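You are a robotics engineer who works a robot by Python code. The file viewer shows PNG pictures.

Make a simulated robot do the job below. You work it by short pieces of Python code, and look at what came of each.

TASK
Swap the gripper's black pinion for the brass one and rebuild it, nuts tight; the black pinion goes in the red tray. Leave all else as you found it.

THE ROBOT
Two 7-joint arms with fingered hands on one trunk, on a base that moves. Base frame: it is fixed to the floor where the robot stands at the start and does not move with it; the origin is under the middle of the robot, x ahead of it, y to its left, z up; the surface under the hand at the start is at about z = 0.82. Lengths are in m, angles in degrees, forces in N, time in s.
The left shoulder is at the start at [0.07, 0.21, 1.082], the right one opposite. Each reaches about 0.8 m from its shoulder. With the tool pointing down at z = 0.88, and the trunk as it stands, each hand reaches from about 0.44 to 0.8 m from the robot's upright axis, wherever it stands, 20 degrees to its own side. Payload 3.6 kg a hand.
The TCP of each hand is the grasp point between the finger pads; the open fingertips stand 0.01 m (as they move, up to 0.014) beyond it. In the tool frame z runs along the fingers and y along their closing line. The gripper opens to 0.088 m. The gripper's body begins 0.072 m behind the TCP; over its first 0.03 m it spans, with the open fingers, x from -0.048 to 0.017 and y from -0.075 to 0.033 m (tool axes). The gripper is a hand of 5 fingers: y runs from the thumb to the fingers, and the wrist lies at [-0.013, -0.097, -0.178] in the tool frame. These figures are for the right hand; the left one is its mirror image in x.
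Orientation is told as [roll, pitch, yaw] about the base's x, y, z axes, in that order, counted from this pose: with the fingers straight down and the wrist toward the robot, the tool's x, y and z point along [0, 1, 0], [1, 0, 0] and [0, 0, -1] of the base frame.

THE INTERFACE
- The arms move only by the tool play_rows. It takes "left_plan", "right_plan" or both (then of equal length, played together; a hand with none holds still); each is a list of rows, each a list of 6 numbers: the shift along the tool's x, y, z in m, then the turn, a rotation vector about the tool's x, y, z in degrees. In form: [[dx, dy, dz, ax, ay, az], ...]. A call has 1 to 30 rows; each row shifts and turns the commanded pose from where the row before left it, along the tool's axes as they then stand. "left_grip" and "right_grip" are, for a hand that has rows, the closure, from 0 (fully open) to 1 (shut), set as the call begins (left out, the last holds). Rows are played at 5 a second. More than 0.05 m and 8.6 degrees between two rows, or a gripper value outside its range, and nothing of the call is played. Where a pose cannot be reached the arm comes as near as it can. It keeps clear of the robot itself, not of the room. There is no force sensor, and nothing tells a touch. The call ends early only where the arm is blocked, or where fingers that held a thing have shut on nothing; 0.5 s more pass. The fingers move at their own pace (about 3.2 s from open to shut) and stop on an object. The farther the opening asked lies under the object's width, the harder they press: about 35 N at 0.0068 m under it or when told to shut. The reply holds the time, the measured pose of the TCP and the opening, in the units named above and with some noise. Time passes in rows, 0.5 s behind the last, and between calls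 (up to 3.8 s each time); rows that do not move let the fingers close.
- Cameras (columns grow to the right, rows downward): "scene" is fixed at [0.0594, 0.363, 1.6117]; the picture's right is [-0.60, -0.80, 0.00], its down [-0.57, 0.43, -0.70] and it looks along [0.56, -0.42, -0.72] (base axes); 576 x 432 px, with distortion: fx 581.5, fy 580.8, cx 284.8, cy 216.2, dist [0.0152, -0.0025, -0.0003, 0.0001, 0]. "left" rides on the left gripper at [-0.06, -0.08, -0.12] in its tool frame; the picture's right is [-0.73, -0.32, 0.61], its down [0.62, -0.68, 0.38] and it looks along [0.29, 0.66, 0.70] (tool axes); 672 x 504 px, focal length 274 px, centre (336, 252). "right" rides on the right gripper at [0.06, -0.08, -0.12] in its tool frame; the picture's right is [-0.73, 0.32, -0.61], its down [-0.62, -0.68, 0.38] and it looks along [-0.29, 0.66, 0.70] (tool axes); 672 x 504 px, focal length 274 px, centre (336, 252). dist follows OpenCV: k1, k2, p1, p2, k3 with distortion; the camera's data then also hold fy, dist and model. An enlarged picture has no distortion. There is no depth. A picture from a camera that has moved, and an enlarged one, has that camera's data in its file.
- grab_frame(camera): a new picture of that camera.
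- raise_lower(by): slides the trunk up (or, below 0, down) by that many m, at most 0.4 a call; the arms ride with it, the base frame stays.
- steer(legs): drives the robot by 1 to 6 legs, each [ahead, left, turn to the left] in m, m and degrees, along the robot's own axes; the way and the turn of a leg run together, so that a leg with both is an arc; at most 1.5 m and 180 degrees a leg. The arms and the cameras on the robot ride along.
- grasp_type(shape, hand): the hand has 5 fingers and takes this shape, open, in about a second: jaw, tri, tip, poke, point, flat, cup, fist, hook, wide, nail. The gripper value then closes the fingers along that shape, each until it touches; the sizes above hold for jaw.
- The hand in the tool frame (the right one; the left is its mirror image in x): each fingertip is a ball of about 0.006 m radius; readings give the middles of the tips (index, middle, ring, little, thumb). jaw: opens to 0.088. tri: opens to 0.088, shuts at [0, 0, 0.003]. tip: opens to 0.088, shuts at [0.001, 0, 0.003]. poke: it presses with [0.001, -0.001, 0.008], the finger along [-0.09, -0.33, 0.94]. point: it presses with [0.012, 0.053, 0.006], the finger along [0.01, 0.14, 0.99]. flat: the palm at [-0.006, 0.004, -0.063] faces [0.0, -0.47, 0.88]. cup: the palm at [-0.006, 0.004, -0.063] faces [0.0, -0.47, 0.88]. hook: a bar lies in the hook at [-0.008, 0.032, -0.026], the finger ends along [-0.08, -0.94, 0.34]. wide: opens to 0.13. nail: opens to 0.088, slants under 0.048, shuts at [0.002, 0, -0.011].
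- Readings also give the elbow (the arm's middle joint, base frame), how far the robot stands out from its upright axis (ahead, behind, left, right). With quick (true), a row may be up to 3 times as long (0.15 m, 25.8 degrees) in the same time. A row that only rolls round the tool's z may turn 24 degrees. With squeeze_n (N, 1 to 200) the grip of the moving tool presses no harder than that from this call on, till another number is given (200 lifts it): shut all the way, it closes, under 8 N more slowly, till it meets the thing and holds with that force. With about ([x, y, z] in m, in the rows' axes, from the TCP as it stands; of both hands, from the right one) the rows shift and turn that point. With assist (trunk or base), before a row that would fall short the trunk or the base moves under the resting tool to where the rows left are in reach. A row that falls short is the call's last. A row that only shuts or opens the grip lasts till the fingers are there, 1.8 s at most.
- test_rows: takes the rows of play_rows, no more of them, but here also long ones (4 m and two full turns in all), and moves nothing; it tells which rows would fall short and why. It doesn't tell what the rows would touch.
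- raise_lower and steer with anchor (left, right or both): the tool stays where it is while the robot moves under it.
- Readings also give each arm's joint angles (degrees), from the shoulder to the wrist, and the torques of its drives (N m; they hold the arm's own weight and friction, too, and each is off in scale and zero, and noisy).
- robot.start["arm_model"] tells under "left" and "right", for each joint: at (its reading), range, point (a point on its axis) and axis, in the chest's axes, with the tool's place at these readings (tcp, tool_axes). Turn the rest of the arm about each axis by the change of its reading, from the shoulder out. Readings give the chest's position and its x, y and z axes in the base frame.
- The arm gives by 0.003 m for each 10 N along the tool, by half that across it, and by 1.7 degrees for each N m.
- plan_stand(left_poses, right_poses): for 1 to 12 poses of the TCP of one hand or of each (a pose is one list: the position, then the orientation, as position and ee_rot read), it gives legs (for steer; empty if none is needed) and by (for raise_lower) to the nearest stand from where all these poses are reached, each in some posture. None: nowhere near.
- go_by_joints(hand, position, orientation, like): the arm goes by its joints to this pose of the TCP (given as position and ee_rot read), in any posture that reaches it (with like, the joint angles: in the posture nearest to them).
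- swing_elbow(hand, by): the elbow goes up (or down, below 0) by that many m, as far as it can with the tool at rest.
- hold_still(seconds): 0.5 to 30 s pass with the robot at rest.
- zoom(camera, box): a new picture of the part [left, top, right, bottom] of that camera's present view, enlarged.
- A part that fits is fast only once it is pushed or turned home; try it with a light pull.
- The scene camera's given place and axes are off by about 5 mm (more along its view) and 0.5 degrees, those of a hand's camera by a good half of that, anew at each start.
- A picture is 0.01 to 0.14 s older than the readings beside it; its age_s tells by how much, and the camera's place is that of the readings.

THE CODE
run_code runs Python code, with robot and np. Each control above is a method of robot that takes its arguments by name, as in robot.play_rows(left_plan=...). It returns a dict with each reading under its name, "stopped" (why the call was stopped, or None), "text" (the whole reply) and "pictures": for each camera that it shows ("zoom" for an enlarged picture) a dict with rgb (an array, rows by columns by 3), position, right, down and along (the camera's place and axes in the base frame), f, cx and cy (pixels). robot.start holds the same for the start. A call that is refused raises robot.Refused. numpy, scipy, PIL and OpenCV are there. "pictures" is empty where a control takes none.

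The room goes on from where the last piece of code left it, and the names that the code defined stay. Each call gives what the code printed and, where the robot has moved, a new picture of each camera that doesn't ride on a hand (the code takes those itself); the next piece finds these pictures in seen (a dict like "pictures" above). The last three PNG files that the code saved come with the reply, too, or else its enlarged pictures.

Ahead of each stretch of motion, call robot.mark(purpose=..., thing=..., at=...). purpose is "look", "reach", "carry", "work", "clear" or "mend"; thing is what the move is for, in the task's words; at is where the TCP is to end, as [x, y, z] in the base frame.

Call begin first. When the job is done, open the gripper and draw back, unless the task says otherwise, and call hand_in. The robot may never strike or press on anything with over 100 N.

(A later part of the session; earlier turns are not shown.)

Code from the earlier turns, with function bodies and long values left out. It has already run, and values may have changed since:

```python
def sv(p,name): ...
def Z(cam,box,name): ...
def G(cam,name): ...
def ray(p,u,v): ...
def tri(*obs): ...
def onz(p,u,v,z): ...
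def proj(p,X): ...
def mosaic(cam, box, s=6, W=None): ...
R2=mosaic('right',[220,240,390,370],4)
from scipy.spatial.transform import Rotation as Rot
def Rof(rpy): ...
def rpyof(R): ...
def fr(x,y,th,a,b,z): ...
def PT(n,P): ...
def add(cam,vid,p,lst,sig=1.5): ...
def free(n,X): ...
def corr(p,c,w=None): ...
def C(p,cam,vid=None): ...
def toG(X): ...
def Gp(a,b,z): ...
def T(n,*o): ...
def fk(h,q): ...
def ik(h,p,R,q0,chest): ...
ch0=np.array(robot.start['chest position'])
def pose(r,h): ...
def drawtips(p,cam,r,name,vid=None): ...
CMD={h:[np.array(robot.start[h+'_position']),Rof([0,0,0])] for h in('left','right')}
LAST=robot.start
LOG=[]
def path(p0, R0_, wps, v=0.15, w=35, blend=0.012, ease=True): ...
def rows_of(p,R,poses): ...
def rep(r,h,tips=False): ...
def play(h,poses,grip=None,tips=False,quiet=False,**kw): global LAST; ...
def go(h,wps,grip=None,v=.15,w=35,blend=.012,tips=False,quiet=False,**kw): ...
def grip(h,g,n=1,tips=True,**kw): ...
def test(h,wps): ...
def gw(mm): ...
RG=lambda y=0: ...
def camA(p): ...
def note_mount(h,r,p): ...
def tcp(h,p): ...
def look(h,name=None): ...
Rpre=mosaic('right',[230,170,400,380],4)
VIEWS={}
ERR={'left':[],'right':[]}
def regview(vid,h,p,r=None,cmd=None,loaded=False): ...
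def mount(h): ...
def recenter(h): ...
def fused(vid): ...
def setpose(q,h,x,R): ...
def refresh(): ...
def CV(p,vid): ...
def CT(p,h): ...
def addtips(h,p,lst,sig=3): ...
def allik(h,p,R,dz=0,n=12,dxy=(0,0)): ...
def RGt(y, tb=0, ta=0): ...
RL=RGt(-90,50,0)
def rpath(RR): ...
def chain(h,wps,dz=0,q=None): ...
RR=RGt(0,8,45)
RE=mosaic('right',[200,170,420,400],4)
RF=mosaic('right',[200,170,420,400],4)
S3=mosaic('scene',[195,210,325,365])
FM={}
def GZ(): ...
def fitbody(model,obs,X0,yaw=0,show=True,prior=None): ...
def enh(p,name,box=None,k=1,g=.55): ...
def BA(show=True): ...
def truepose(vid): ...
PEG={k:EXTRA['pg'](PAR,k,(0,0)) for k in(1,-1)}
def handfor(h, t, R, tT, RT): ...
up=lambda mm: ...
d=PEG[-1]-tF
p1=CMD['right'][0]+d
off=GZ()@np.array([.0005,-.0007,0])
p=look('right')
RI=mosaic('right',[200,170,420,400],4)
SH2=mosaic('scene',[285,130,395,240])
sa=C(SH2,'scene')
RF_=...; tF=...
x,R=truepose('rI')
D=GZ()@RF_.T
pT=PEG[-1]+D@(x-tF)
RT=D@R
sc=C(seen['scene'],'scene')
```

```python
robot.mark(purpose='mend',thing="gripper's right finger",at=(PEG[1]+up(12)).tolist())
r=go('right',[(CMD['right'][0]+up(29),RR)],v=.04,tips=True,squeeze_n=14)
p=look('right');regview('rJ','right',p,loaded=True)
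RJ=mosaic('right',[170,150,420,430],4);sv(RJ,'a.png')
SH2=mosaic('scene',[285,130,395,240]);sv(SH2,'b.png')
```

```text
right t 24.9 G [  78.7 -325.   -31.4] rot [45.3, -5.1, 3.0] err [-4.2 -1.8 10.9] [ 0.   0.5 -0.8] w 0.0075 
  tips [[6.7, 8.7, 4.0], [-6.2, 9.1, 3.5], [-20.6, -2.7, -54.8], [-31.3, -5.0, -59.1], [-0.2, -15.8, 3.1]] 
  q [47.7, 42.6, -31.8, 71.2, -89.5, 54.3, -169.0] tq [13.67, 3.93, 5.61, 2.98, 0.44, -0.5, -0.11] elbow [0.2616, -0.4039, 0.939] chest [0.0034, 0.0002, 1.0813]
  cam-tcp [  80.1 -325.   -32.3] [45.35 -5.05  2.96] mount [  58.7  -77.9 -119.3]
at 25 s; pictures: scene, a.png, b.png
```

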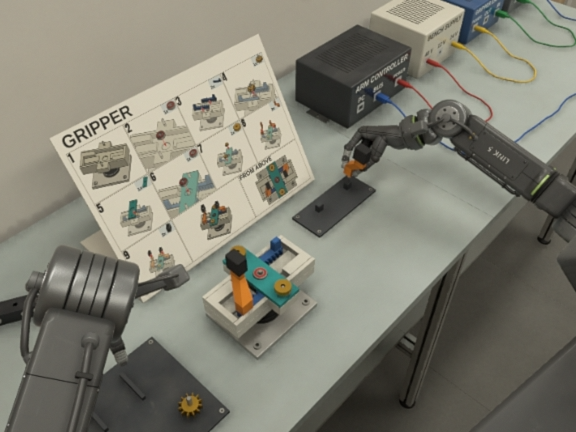

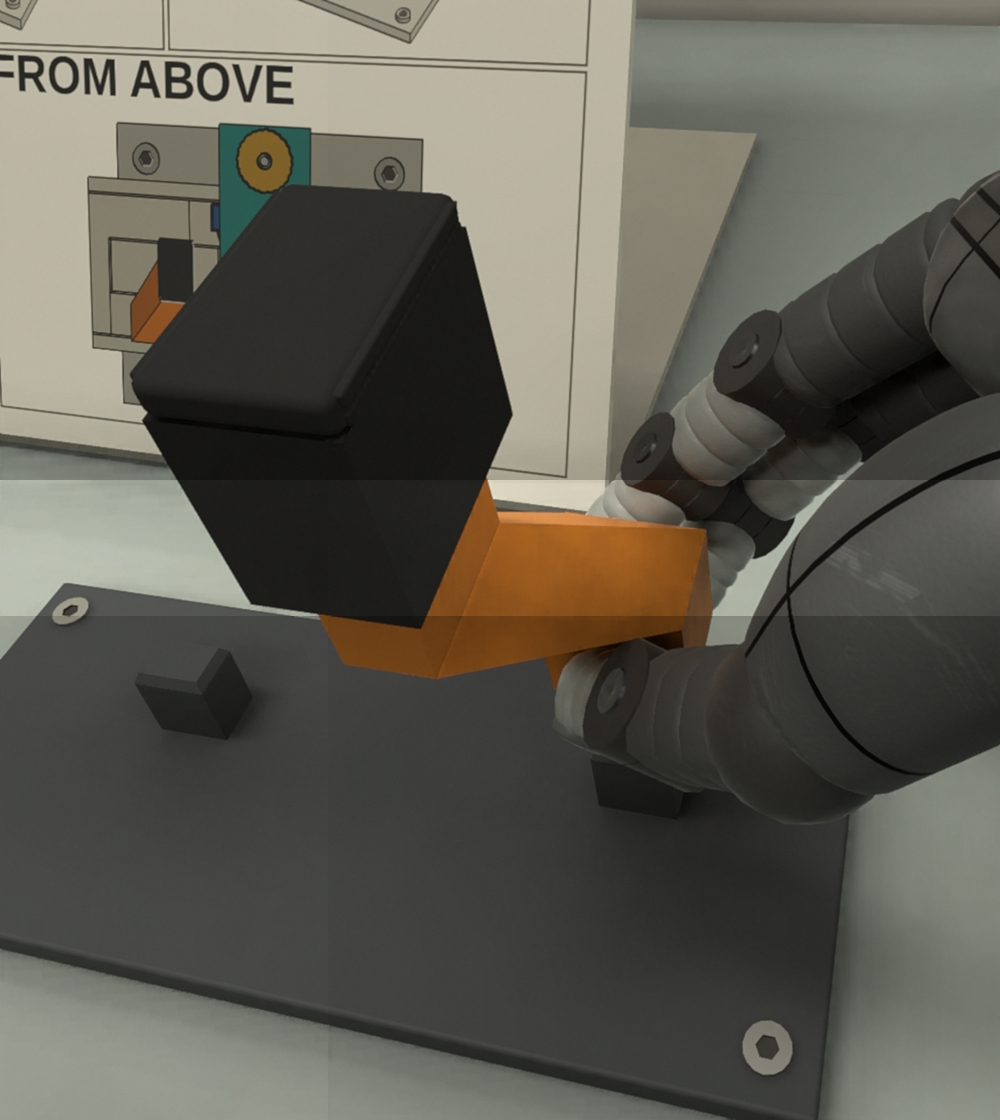

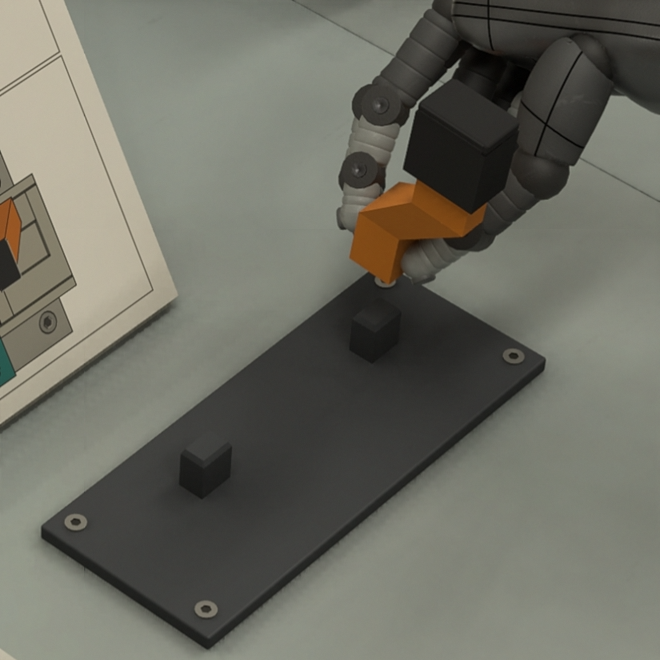

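```python
add('right','rJ',RJ,[(('rs',-1,-1),767,1047),(('rs',1,1),70,610),(('pg',1,(-1,-1)),226,739),(('pg',1,(1,-1)),253,696),(('pg',1,(-1,1)),162,730),(('pg',-1,(-1,1)),598,805),(('pg',-1,(-1,-1)),680,817)])
BA(False)
def resync(h,vid):
    x,R=truepose(vid);CMD[h]=[x,R];ERR[h]=[np.zeros(3)]*3
    for v in VIEWS.values():
        if v['h']==h: v['frozen']=True
    print('resync',toG(x),rpyof(R).round(2))
resync('right','rJ')
sa=C(SH2,'scene')
tF,RF_=fitbody(FM,[(CV(RJ,'rJ'),[('psni',143,420),('psno',346,438),('psfo',466,228),('pbni',251,604),('pbno',422,628),('pbfo',512,414),('nbni',344,664),('nbno',436,679),('nbfo',500,525),('stfo',706,530),('stno',682,632)]),
 (sa,[('sbni',387,284),('sbfi',349,258),('stfi',359,213),('pbni',470,215),('pbfi',404,168),('nbni',466,237)])],Gp(80,-322,-45))
for k in(1,-1):
    pp,Rp=handfor('right',tF,RF_,PEG[k],GZ());print(toG(pp),rpyof(Rp))
    test('right',[(pp+up(28),Rp),(pp,Rp),(pp-Rp[:,2]*.04,Rp)])
    for dz in(0,-.06,-.12):
        q,e=ik('right',pp,Rp,np.array(LAST['right_joint angles']),ch0+[0,0,dz]);print(dz,q.round(),round(e,2),(fk('right',q)[2][[3,5]]+ch0+[0,0,dz]).round(3).tolist())
x,R=truepose('rJ')
for i in(0,1,4): print((RF_.T@(x+R@np.array(LAST['right_fingertips'][i])-tF)*1000).round(1))
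```

```text
resync [  79.4 -325.   -32.4] [45.33 -5.05  2.96]
pose [  78.3 -321.8  -43.4] rot [ 0.3 -5.2  0.1] res [1, -3, -1, 2, 0, -1, 2, 0, 0, 1, 1, 4, -1, 0, 1, 0, 0, -1, -1, 0, 0, -5, 2, 1, 2, 1, 1, -1, 2, 0, 0, 2, -4, 1]
[  81.9 -238.6  -72.2] [44.47446805  0.06504116  2.90308262]
every row is in reach
right fingertips at the last pose, as now bent (base frame): [[0.65, -0.179, 0.866], [0.651, -0.188, 0.857], [0.642, -0.24, 0.888], [0.64, -0.25, 0.884], [0.626, -0.186, 0.862]]
0 [  46.   37.  -39.   77. -101.   51. -154.] 0.0 [[0.272, -0.379, 0.922], [0.551, -0.297, 0.954]]
-0.06 [  53.   40.  -42.   81. -100.   54. -147.] 0.0 [[0.282, -0.393, 0.892], [0.551, -0.297, 0.954]]
-0.12 [  58.   39.  -39.   82. -101.   62. -143.] 0.0 [[0.294, -0.391, 0.851], [0.551, -0.297, 0.954]]
[  81.9 -323.8  -72.2] [44.47446805  0.06504116  2.90308262]
every row is in reach
right fingertips at the last pose, as now bent (base frame): [[0.664, -0.263, 0.866], [0.665, -0.272, 0.857], [0.656, -0.324, 0.888], [0.654, -0.335, 0.884], [0.64, -0.27, 0.862]]
0 [  49.   39.  -35.   64.  -90.   56. -171.] 0.0 [[0.273, -0.392, 0.937], [0.565, -0.381, 0.954]]
-0.06 [  53.   41.  -33.   68.  -93.   61. -164.] 0.0 [[0.279, -0.4, 0.897], [0.565, -0.381, 0.954]]
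-0.12 [  59.   42.  -33.   70.  -94.   66. -158.] 0.0 [[0.288, -0.403, 0.861], [0.565, -0.381, 0.954]]
[11.6  3.4 12.7]
[10.9 -6.1  4.1]
[-13.4   0.7   8.6]
at 25 s; pictures: scene
```

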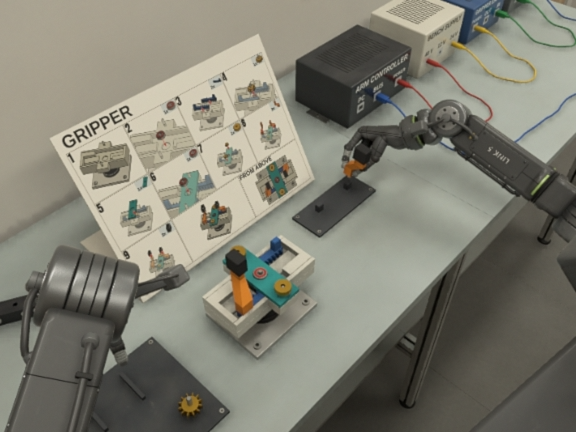

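```python
wl=[(Gp(-40,110,80),RGt(-70,35,0)),(Gp(-42,58,30),RL),(Gp(-24,58,14),RL),(Gp(-24,58,60),RL),(Gp(20,-120,60),RL),(Gp(80,-235,-35),RL),(Gp(80,-235,-72),RL),(Gp(50,-235,-45),RL)]
wr=[(Gp(10,-480,110),RGt(-20,10,10))]*len(wl)
print(robot.test_rows(left_plan=rows_of(*CMD['left'],wl),right_plan=rows_of(*CMD['right'],wr))['text'])
RQ=RGt(90,50,0)
for nm,p,R in(('Lsock',Gp(-24,58,14),RQ),('p2',Gp(80,-321,-72),RQ),('p1',Gp(80,-235,-72),RGt(0,0,45)),('p2',Gp(80,-321,-72),RGt(0,0,45)),('Rsock',Gp(24,-58,14),RGt(0,0,45))): print(nm,allik('right',p,R))
```

```text
every row is in reach
left fingertips at the last pose, as now bent (base frame): [[0.615, -0.21, 0.858], [0.624, -0.21, 0.868], [0.631, -0.209, 0.88], [0.627, -0.207, 0.901], [0.601, -0.112, 0.862]]
right fingertips at the last pose, as now bent (base frame): [[0.619, -0.403, 1.016], [0.617, -0.415, 1.013], [0.594, -0.439, 1.066], [0.59, -0.449, 1.068], [0.594, -0.405, 1.013]]
Lsock [([95.0, 20.0, -102.0, 114.0, -146.0, 42.0, -172.0], 0), ([108.0, 16.0, -115.0, 114.0, 28.0, -35.0, 26.0], 30), ([61.0, 17.0, -68.0, 114.0, -144.0, 62.0, 152.0], 19), ([136.0, -9.0, -144.0, 114.0, 164.0, 30.0, -76.0], 0)]
p2 [([47.0, 45.0, -41.0, 75.0, 100.0, -52.0, -114.0], 29), ([50.0, 47.0, -47.0, 75.0, -76.0, 49.0, 65.0], 32)]
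p1 [([51.0, 38.0, -45.0, 71.0, -89.0, 51.0, -165.0], 7), ([63.0, 43.0, -68.0, 71.0, 108.0, -40.0, 13.0], 41), ([95.0, 40.0, -126.0, 71.0, -4.0, 24.0, 154.0], 18)]
p2 [([71.0, 46.0, -80.0, 56.0, -47.0, 45.0, 170.0], 2), ([58.0, 42.0, -52.0, 56.0, 109.0, -54.0, -3.0], 27)]
Rsock [([82.0, 40.0, -87.0, 103.0, -112.0, 35.0, -103.0], 41), ([70.0, 38.0, -72.0, 103.0, 66.0, -44.0, 71.0], 37), ([116.0, 29.0, -134.0, 103.0, 39.0, -6.0, 132.0], 13)]
at 25 s; pictures: scene
```

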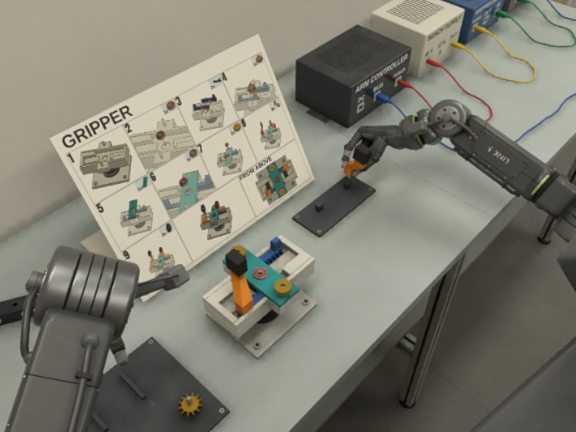

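```python
def play(h,poses,grip=None,tips=False,quiet=False,check=True,**kw):
    global LAST
    for i in range(0,len(poses),30):
        ch=poses[i:i+30];a={h+'_plan':rows_of(*CMD[h],ch)}
        if check and np.abs(a[h+'_plan']).max()>1e-6:
            t=robot.test_rows(**a)['text']
            if not t.startswith('every row'): print(t);raise RuntimeError('would fall short')
        if grip is not None: a[h+'_grip']=float(grip)
        r=robot.play_rows(**a,**kw);CMD[h]=[ch[-1][0].copy(),ch[-1][1].copy()];LAST=r
        LOG.append((h,CMD[h],{k:v for k,v in r.items() if k!='pictures'}))
        if r['stopped']:
            rep(r,h,True);print(r['text'][:300]);raise RuntimeError('stopped')
    if not quiet: rep(r,h,tips)
    return r
robot.mark(purpose='carry',thing="gripper's right finger",at=pp.tolist())
r=go('right',[(pp+up(21),Rp)],v=.04,w=15,tips=True)
p=look('right');regview('rK','right',p)
RK=mosaic('right',[170,150,420,430],4);sv(RK,'a.png')
SH2=mosaic('scene',[285,130,395,240]);enh(SH2,'b.png',[280,100,520,400],3)
```

```text
right t 26.0 G [  81.3 -324.8  -50.6] rot [44.5, 0.1, 2.5] err [-0.6 -1.   0.6] [ 0.   0.  -0.4] w 0.0076 
  tips [[6.7, 8.7, 4.0], [-7.3, 8.6, 4.2], [-20.6, -2.7, -54.8], [-31.3, -5.0, -59.1], [-0.2, -15.8, 3.1]] 
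  q [49.9, 41.0, -34.3, 67.1, -91.1, 56.9, -167.1] tq [14.03, 3.21, 5.01, 2.9, 0.3, -0.53, -0.06] elbow [0.2715, -0.3996, 0.9444] chest [0.0034, 0.0002, 1.0813]
  cam-tcp [  80.1 -325.4  -49.9] [44.48  0.07  2.54] mount [  59.3  -80.6 -121.2]
at 26 s; pictures: scene, a.png, b.png
```

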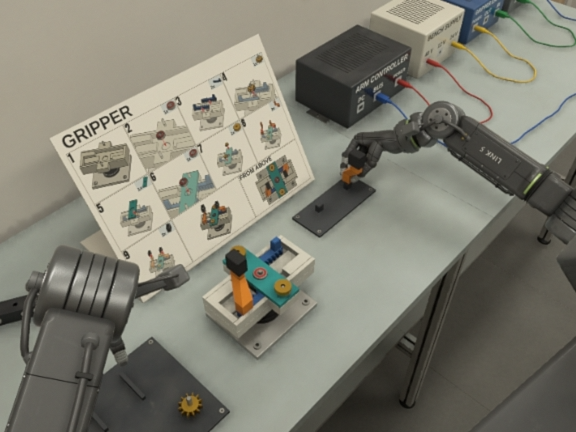

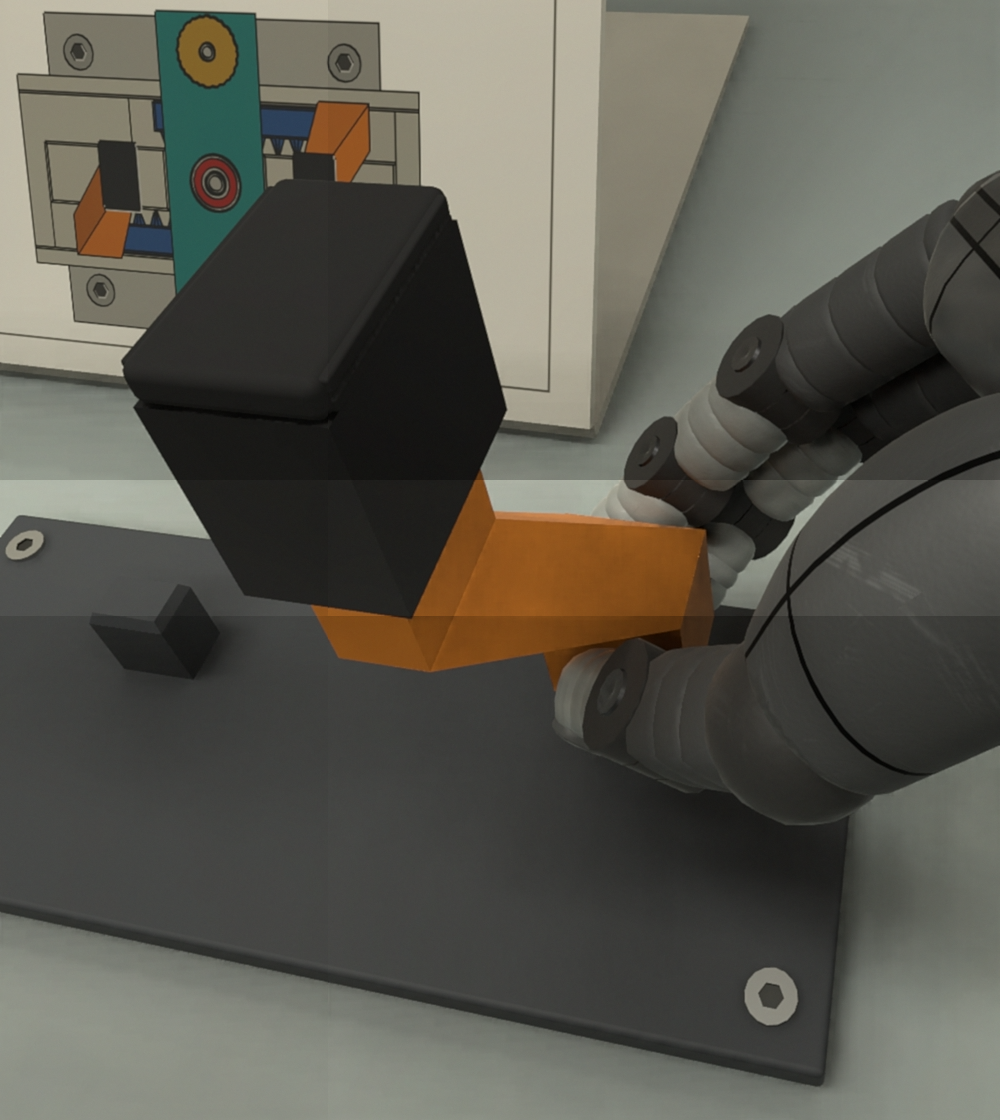

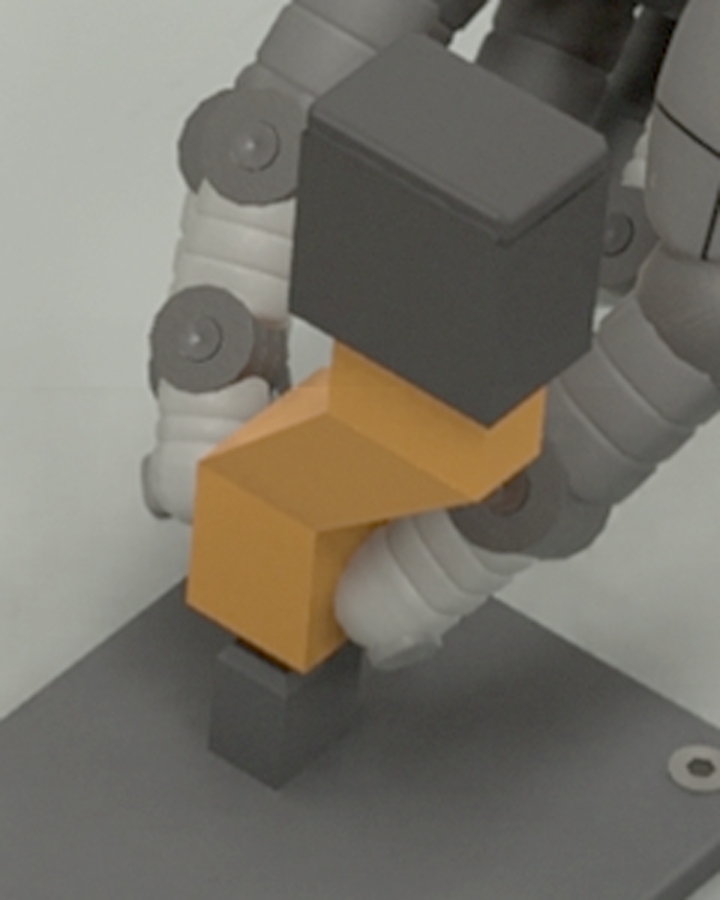

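```python
add('right','rK',RK,[(('rs',-1,-1),771,996),(('rs',1,1),24,545),(('pg',1,(-1,-1)),192,679),(('pg',1,(1,-1)),220,632),(('pg',1,(-1,1)),125,668)])
BA(False);sa=C(SH2,'scene')
def un(l,box,k): return [(n,box[0]+(u+.5)/k-.5,box[1]+(v+.5)/k-.5) for n,u,v in l]
so=un([('sbni',304,674),('sbfi',187,601),('stfi',199,461),('stni',316,532),('pbni',488,429),('pbfi',289,309),('pbno',591,349),('nbni',475,503),('nbfi',328,412),('nbno',541,452)],[280,100],3)
tF,RF_=fitbody(FM,[(CV(RK,'rK'),[('psni',134,407),('psno',331,423),('psfo',457,221),('pbni',244,594),('pbno',412,618),('pbfo',507,409),('nbni',338,657),('nbno',430,671),('nbfo',495,518),('stfo',706,530),('stno',681,629)]),(sa,so)],Gp(80,-322,-62))
print(toG(PEG[-1]),toG(truepose('rK')[0]),toG(CMD['right'][0]))
for n,u,v in un([('a',277,788),('b',209,746)],[280,100],3): print(toG(onz(sa,u,v,PEG[-1][2])))
for n,u,v in so[:2]: print(toG(onz(sa,u,v,tF[2])))
T('peg1 top',(CV(RK,'rK'),155,620),(CV(RJ,'rJ'),197,682),(CV(R2,'r0'),290,198))
```

```text
pose [  79.5 -321.7  -61.8] rot [-0.9  0.7 -1. ] res [0, -4, -1, 1, 0, -2, 2, -1, 0, 0, 1, 3, -1, 0, 0, 0, 1, 1, -1, -1, 0, -4, 0, 0, 1, 1, 1, 0, 0, -1, 1, 1, 1, 2, 1, 1, 1, 1, 0, 1, 0, 1]
[  79.9 -320.7  -83.1] [  81.7 -324.6  -51. ] [  81.9 -323.8  -51.2]
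[  75.4 -314.   -83.2]
[  85.1 -314.1  -83.2]
[  71.6 -311.3  -61.8]
[  88.2 -311.7  -61.8]
peg1 top [  77.7 -238.   -70.5] [ 0.6367 -0.1591  0.8373] [0.0005, 0.0004, 0.0008]
at 26 s; pictures: none, as the robot has not moved
```

```python
pp,Rp=handfor('right',tF,RF_,PEG[-1],GZ())
t=robot.test_rows(right_plan=rows_of(*CMD['right'],[(pp+up(17),Rp),(pp+up(3),Rp)]))['text'];print(t[:100])
if not t.startswith('every'): pp,Rp=CMD['right'][0]+PEG[-1]-tF,CMD['right'][1]
r=go('right',[(pp+up(18),Rp),(pp+up(3),Rp)],v=.02,blend=.001,tips=True)
p=look('right');regview('rL','right',p,loaded=True)
RL_=mosaic('right',[170,150,420,430],4);sv(RL_,'a.png')
SH2=mosaic('scene',[285,130,395,240]);enh(SH2,'b.png',[280,100,520,400],3)
```

```text
every row is in reach
right fingertips at the last pose, as now bent (base frame): [[0.662, -0.234, 
right t 27.8 G [  82.  -322.8  -66.6] rot [45.3, -1.0, 3.6] err [-0.2  0.   2.9] [-0.1 -0.4 -0.3] w 0.0089 
  tips [[7.0, 7.4, 2.9], [-8.5, 7.9, 3.8], [-20.6, -2.7, -54.8], [-31.3, -5.0, -59.1], [-0.2, -15.8, 3.1]] 
  q [48.6, 39.5, -33.6, 64.4, -89.1, 55.9, -171.8] tq [11.6, 3.14, 3.51, 1.46, -0.37, 0.09, -0.3] elbow [0.2708, -0.392, 0.9354] chest [0.0021, 0.001, 1.0806]
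  cam-tcp [  83.3 -322.8  -67.2] [45.32 -0.81  3.48] mount [  59.3  -77.7 -119.6]
at 28 s; pictures: scene, a.png, b.png
```

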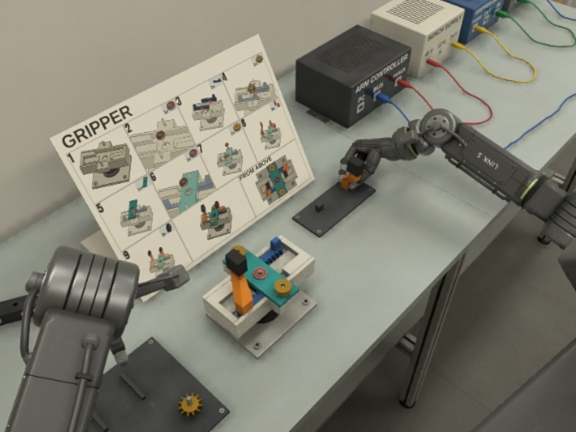

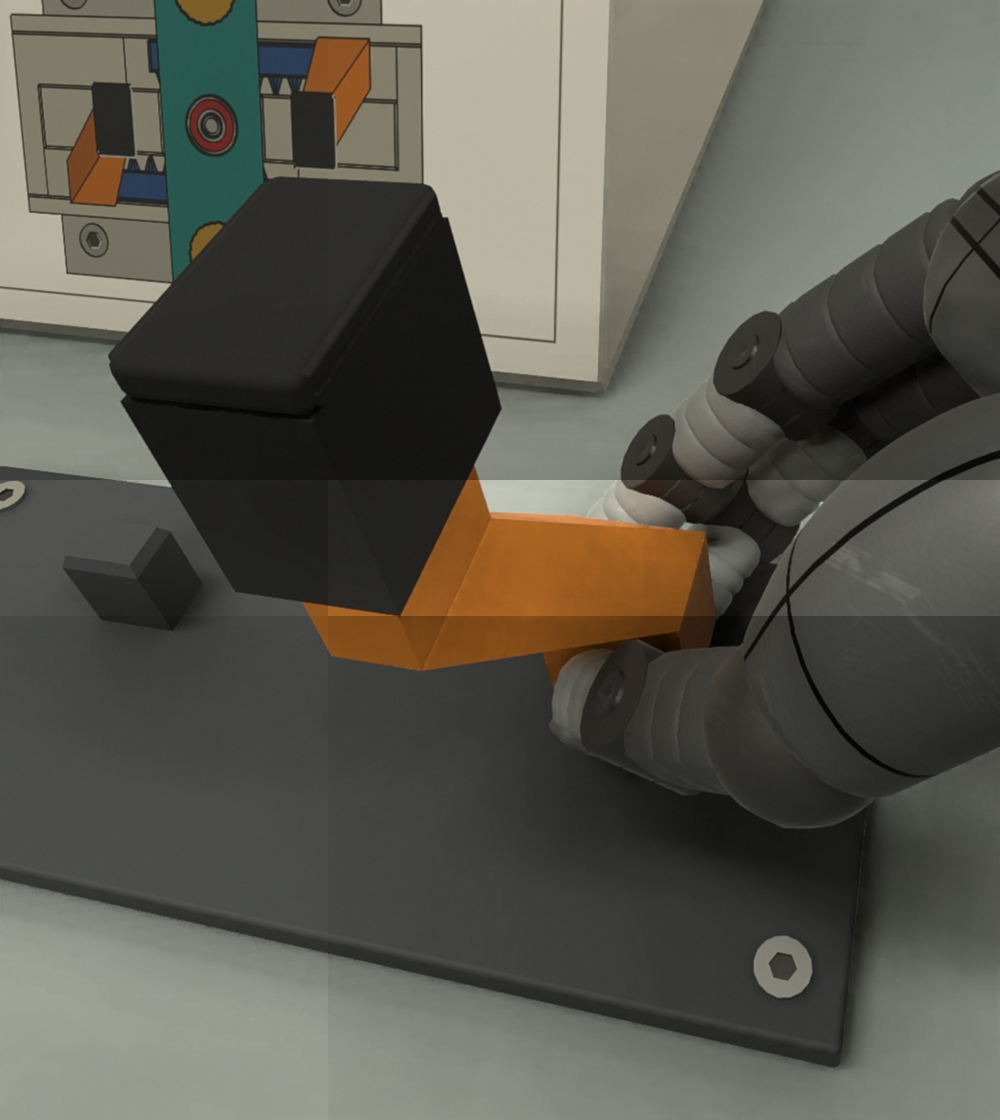

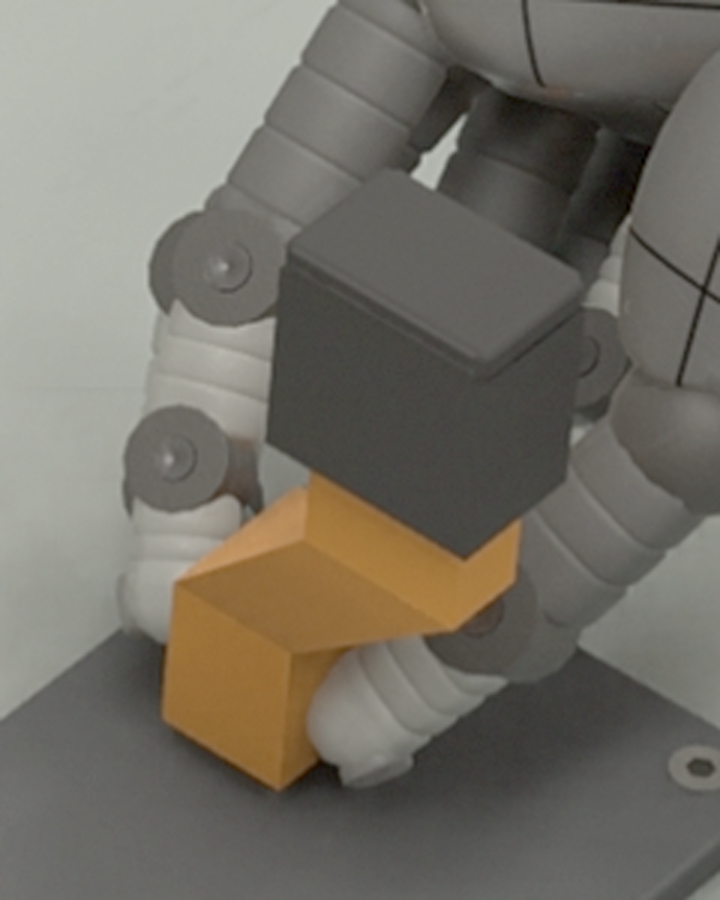

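```python
def campic(h,x,R): return C(setpose(dict(f=274.4,cx=336,cy=252),h,x,R),h)
best=[]
q0=np.array(LAST['right_joint angles'])
for a in(-60,-10):
  for b in(-400,):
    for z in(60,110):
      for y in(0,15,30,45):
        for tb in(0,20,40):
          for ta in(0,20,40):
            x=Gp(a,b,z);R=Rot.from_euler('z',y,degrees=True).as_matrix()@RGt(0,tb,ta);c=campic('right',x,R)
            uv=proj(c,np.array([Gp(-62,0,40),Gp(62,0,60),Gp(-24,60,60),Gp(80,-235,-80),Gp(-50,200,-60)]))
            m=min(uv[:,0].min(),uv[:,1].min(),310-uv[:,0].max()+ (60 if uv[uv[:,0].argmax(),1]<170 else 0))
            if m>0:
                q,e=ik('right',x,R,q0,ch0)
                if e<.05: best.append((round(m),a,b,z,y,tb,ta,q.round().tolist(),toG(c['position']).tolist()))
for b_ in sorted(best,reverse=True)[:16]: print(b_)
```

```text
(67, -60, -400, 60, 45, 40, 0, [-34.0, 121.0, -2.0, 90.0, -139.0, -54.0, -124.0], [-203.1, -456.1, 98.9])
(51, -60, -400, 110, 45, 40, 0, [-25.0, 123.0, -4.0, 91.0, -142.0, -54.0, -116.0], [-203.1, -456.1, 148.9])
(25, -10, -400, 60, 45, 40, 0, [120.0, 67.0, -141.0, 79.0, -164.0, -49.0, -105.0], [-153.1, -456.1, 98.9])
at 28 s; pictures: none, as the robot has not moved
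```

```python
best=[]
q0=np.array([90,45,-85,110,-105,50,-120.])
for a in(-170,-130,-90):
  for b in(-380,):
    for z in(50,110):
      for y in(0,10,20,30,40,50):
        for tb in(0,10,20,30):
          for ta in(0,15,30,45):
            x=Gp(a,b,z);R=Rot.from_euler('z',y,degrees=True).as_matrix()@RGt(0,tb,ta);c=campic('right',x,R)
            uv=proj(c,np.array([Gp(-62,0,30),Gp(62,0,50),Gp(-24,60,40),Gp(80,-235,-80)]))
            m=min(uv[:,0].min(),uv[:,1].min(),max(330-uv[3,0],185-uv[3,1]))
            if m>10:
                q,e=ik('right',x,R,q0,ch0)
                if e<.05 and q[5]>10 and q[6]>-168 and q[4]>-160: best.append((round(m),a,b,z,y,tb,ta,q.round().tolist(),toG(c['position']).tolist(),uv[[0,3]].round().tolist()))
for b_ in sorted(best,reverse=True)[:16]: print(b_)
```

```text
(37, -170, -380, 110, 0, 0, 30, [101.0, 97.0, -84.0, 115.0, -65.0, 63.0, -162.0], [-252.9, -387.0, 245.0], [[52.0, 144.0], [286.0, 211.0]])
(33, -130, -380, 110, 0, 10, 45, [96.0, 97.0, -88.0, 111.0, -52.0, 45.0, -167.0], [-232.5, -410.2, 227.1], [[44.0, 265.0], [283.0, 274.0]])
(13, -170, -380, 110, 0, 20, 45, [110.0, 110.0, -100.0, 124.0, -61.0, 39.0, -163.0], [-289.0, -396.5, 213.4], [[28.0, 280.0], [270.0, 286.0]])
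at 28 s; pictures: none, as the robot has not moved
```

```python
REST=(Gp(-150,-380,105),RGt(0,3,35))
robot.mark(purpose='clear',thing="gripper's right finger",at=REST[0].tolist())
x,R=CMD['right']
r=play('right',[(x+up(3),R)]+[(x+up(4),R)]*4,grip=gw(36),tips=False)
x,R=CMD['right']
r=go('right',[(x-R[:,2]*.045,R),REST],v=.2,blend=.02,tips=True)
ERR['right'].append(np.array(r['right_position'])-CMD['right'][0])
p=look('right','a.png');regview('rR','right',p)
SH2=mosaic('scene',[285,130,395,240]);enh(SH2,'b.png',[280,100,520,400],3)
RRv=mosaic('right',[0,100,170,230],6);sv(RRv,'c.png')
```

```text
right t 29.5 G [  82.  -323.4  -66.3] rot [45.2, -0.5, 3.6] err [-0.2 -0.6 -0.8] [-0.2  0.1 -0.3] w 0.0345 
right t 32.0 G [-151.6 -379.5  105.7] rot [35.1, -2.2, 7.2] err [-1.6  0.5  0.7] [ 0.1  0.3 -0.5] w 0.0345 
  tips [[7.0, 23.9, 4.0], [-7.6, 23.5, 4.7], [-20.2, -5.5, -46.1], [-31.3, -7.3, -52.2], [-0.2, -24.0, 3.2]] 
  q [35.7, 103.8, -31.9, 113.3, -47.9, 46.3, -172.5] tq [6.47, 7.96, 6.1, -1.58, 0.29, -0.45, -0.12] elbow [0.0574, -0.5126, 1.141] chest [0.0015, 0.0001, 1.08]
  cam-tcp [-152.2 -379.8  104.2] [35.08 -2.28  7.26] mount [  58.1  -80.2 -118.9]
at 32 s; pictures: scene, a.png, b.png, c.png
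```

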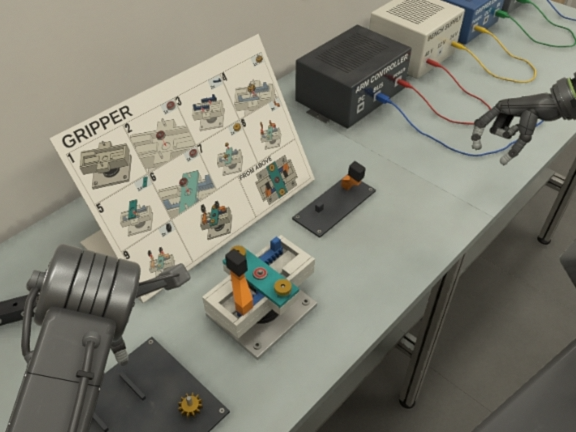

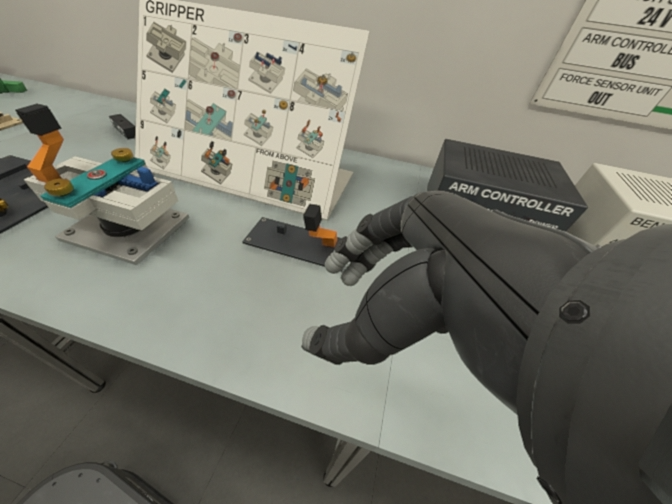

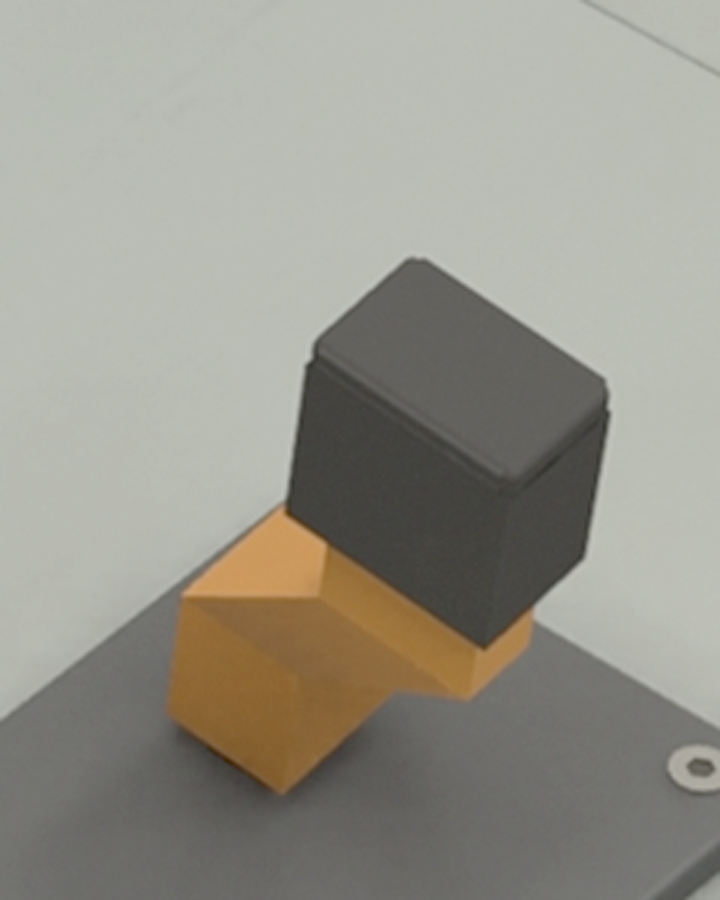

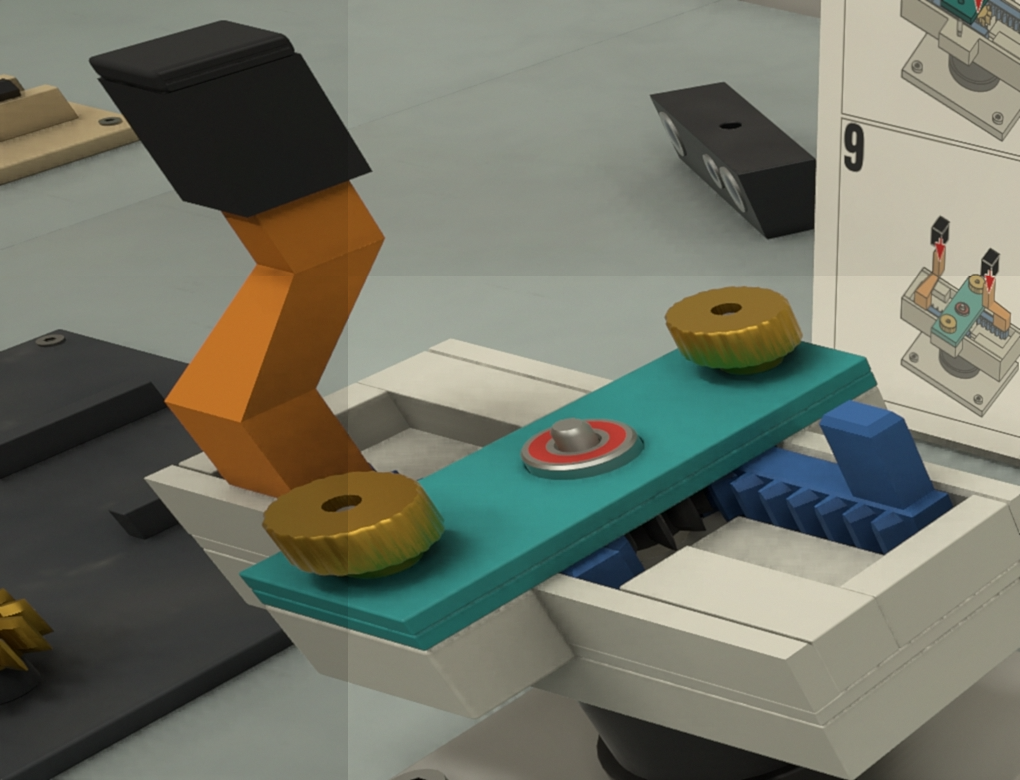

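```python
add('right','rR',RRv,[(('body',-1,1),145,478),(('body',1,1),449,339),(('body',-1,-1),786,660),(('cover',-1,1),240,572),(('cover',-1,-1),410,622),(('cover',1,-1),865,356),(('nut',-1,0),341,503),(('nut',1,0),726,309),(('shaft',0,0),569,424),(('ls',1,-1),50,340)])
BA(False);s3=C(S3,'scene');rr=CV(RRv,'rR')
# left finger is the model turned by 180 deg: its 'n' side faces away from the robot
tL,RLf=fitbody(FM,[(rr,[('stfo',165,402),('stfi',241,421),('stni',316,388),('nbfi',294,273),('nbni',384,238),('nbfo',258,265),('pbfi',247,217),('pbni',372,170),('pbfo',185,202),('sbfo',226,484)]),
 (s3,[('sbfo',288,636),('sbno',242,601),('sbfi',348,587),('stfo',284,585),('pbfo',264,405),('nbfo',267,425)])],Gp(-24,57,1),yaw=180)
def onx(p,u,v,x):
    o,d=ray(p,u,v);return ((o+d*(x-o[0])/d[0])*1000).round(1)
for nm,P_,l in(('w35',RE,[(563,293),(659,207),(467,680)]),('w9',RF,[(512,357),(617,260),(494,600)]),('w40',Rpre,[(447,283),(540,199),(346,694)])):
    print(nm,[onx(CT(P_,'right'),u,v,x).tolist() for (u,v),x in zip(l,(.0135,.0145,.009))])
x,R=truepose('rK');sa=C(mosaic('scene',[285,130,395,240]),'scene')
for nm,(u,v),(u2,v2) in(('DIP',(650,451),(280+200/3,100+338/3)),('PIP',(745,353),(280+255/3,100+146/3)),('thumb',(611,694),(280+510/3,100+493/3))):
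    X,e=tri((CV(RK,'rK'),u,v),(sa,u2,v2));print(nm,(R.T@(X-x)*1000).round(1),e)
```

```text
pose [-23.9  57.    0.3] rot [-0.1 -0.1  0.3] res [0, -3, 0, -2, -2, -2, 2, 1, 2, 0, -1, 0, 2, 0, -1, 1, -1, -1, 5, 0, 0, 2, 1, -1, 0, -1, 0, 2, 0, 2, 1, 4]
w35 [[13.5, 31.8, -6.9], [14.5, 36.6, -27.7], [9.0, -33.7, -17.6]]
w9 [[13.5, 21.7, 0.6], [14.5, 28.7, -21.9], [9.0, -23.1, -16.3]]
w40 [[13.5, 34.3, -6.6], [14.5, 39.0, -27.0], [9.0, -35.5, -18.7]]
DIP [13.3 15.  -7.5] [0.0002, 0.0002]
PIP [ 15.4  21.4 -27.8] [0.0001, 0.0001]
thumb [  7.1 -23.3 -13.2] [0.0002, 0.0002]
at 32 s; pictures: 258_zoom.png, 259_zoom.png, 260_zoom.png
```

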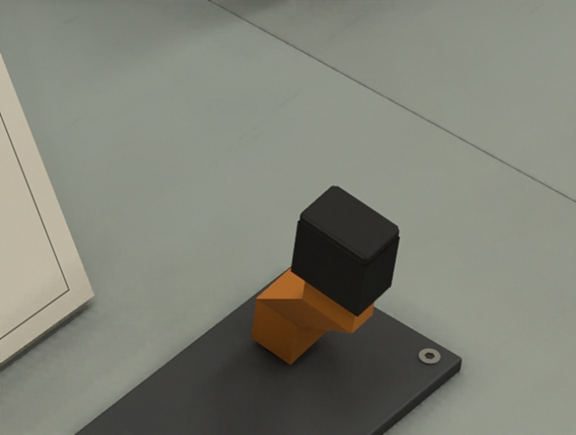

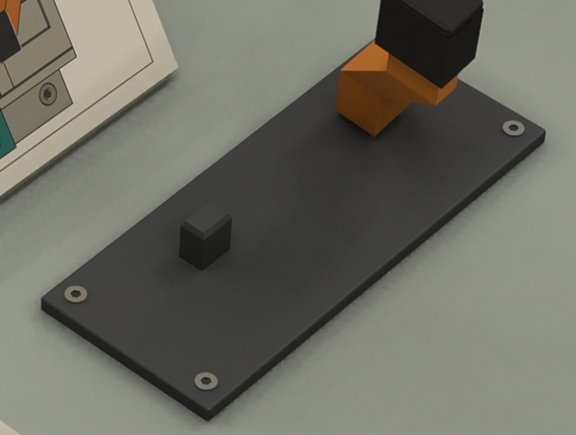

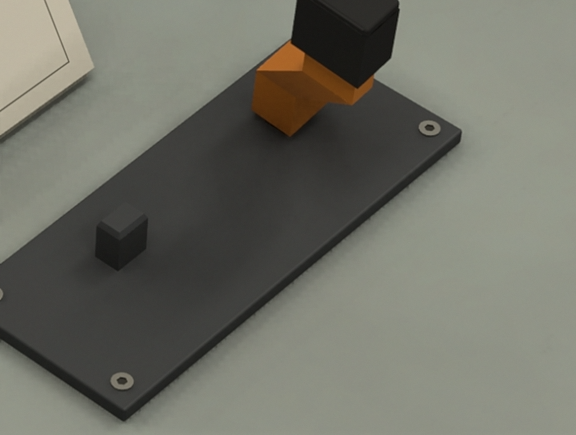

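```python
RL=RGt(-90,54,0);gL=Gp(-26.6,57.5,14.6)
robot.mark(purpose='reach',thing="gripper's left finger",at=gL.tolist())
ERR['left']+= [np.array(l[2]['left_position'])-CMD['left'][0] for l in LOG[2:]];recenter('left')
LAST=robot.grasp_type(shape='tri',hand='left')
r=go('left',[(Gp(-45,115,75),RGt(-75,42,0)),(gL-RL[:,2]*.03,RL)],grip=gw(35),v=.15,w=38,tips=True)
ERR['left'].append(np.array(r['left_position'])-CMD['left'][0])
p=look('left','a.png');regview('lA','left',p)
LA=mosaic('left',[260,60,672,400],3);sv(LA,'b.png')
RRw=mosaic('right',[0,100,170,230],6);sv(RRw,'c.png')
```

```text
recenter left [ 0.41 -0.12 -0.6 ]
left t 36.9 G [-51.6  57.2  33.1] rot [53.7, -0.1, -80.7] err [-0.7 -0.3  0.9] [-0.3 -0.1 -0.2] w 0.034 
  tips [[-6.8, 22.8, 3.7], [7.5, 24.5, 2.3], [21.3, -6.5, -47.5], [30.6, -7.7, -52.5], [-0.1, -24.1, 2.8]] 
  q [100.6, 60.9, -107.9, 143.6, 25.3, -49.3, 11.2] tq [9.72, -0.65, 5.11, 0.52, -0.44, 0.2, 0.0] elbow [0.2409, 0.4635, 1.1049] chest [0.0015, -0.0001, 1.0797]
  cam-tcp [-51.2  56.6  33.4] [ 53.82  -0.12 -80.55] mount [ -59.   -78.4 -119.6]
at 37 s; pictures: scene, a.png, b.png, c.png
```

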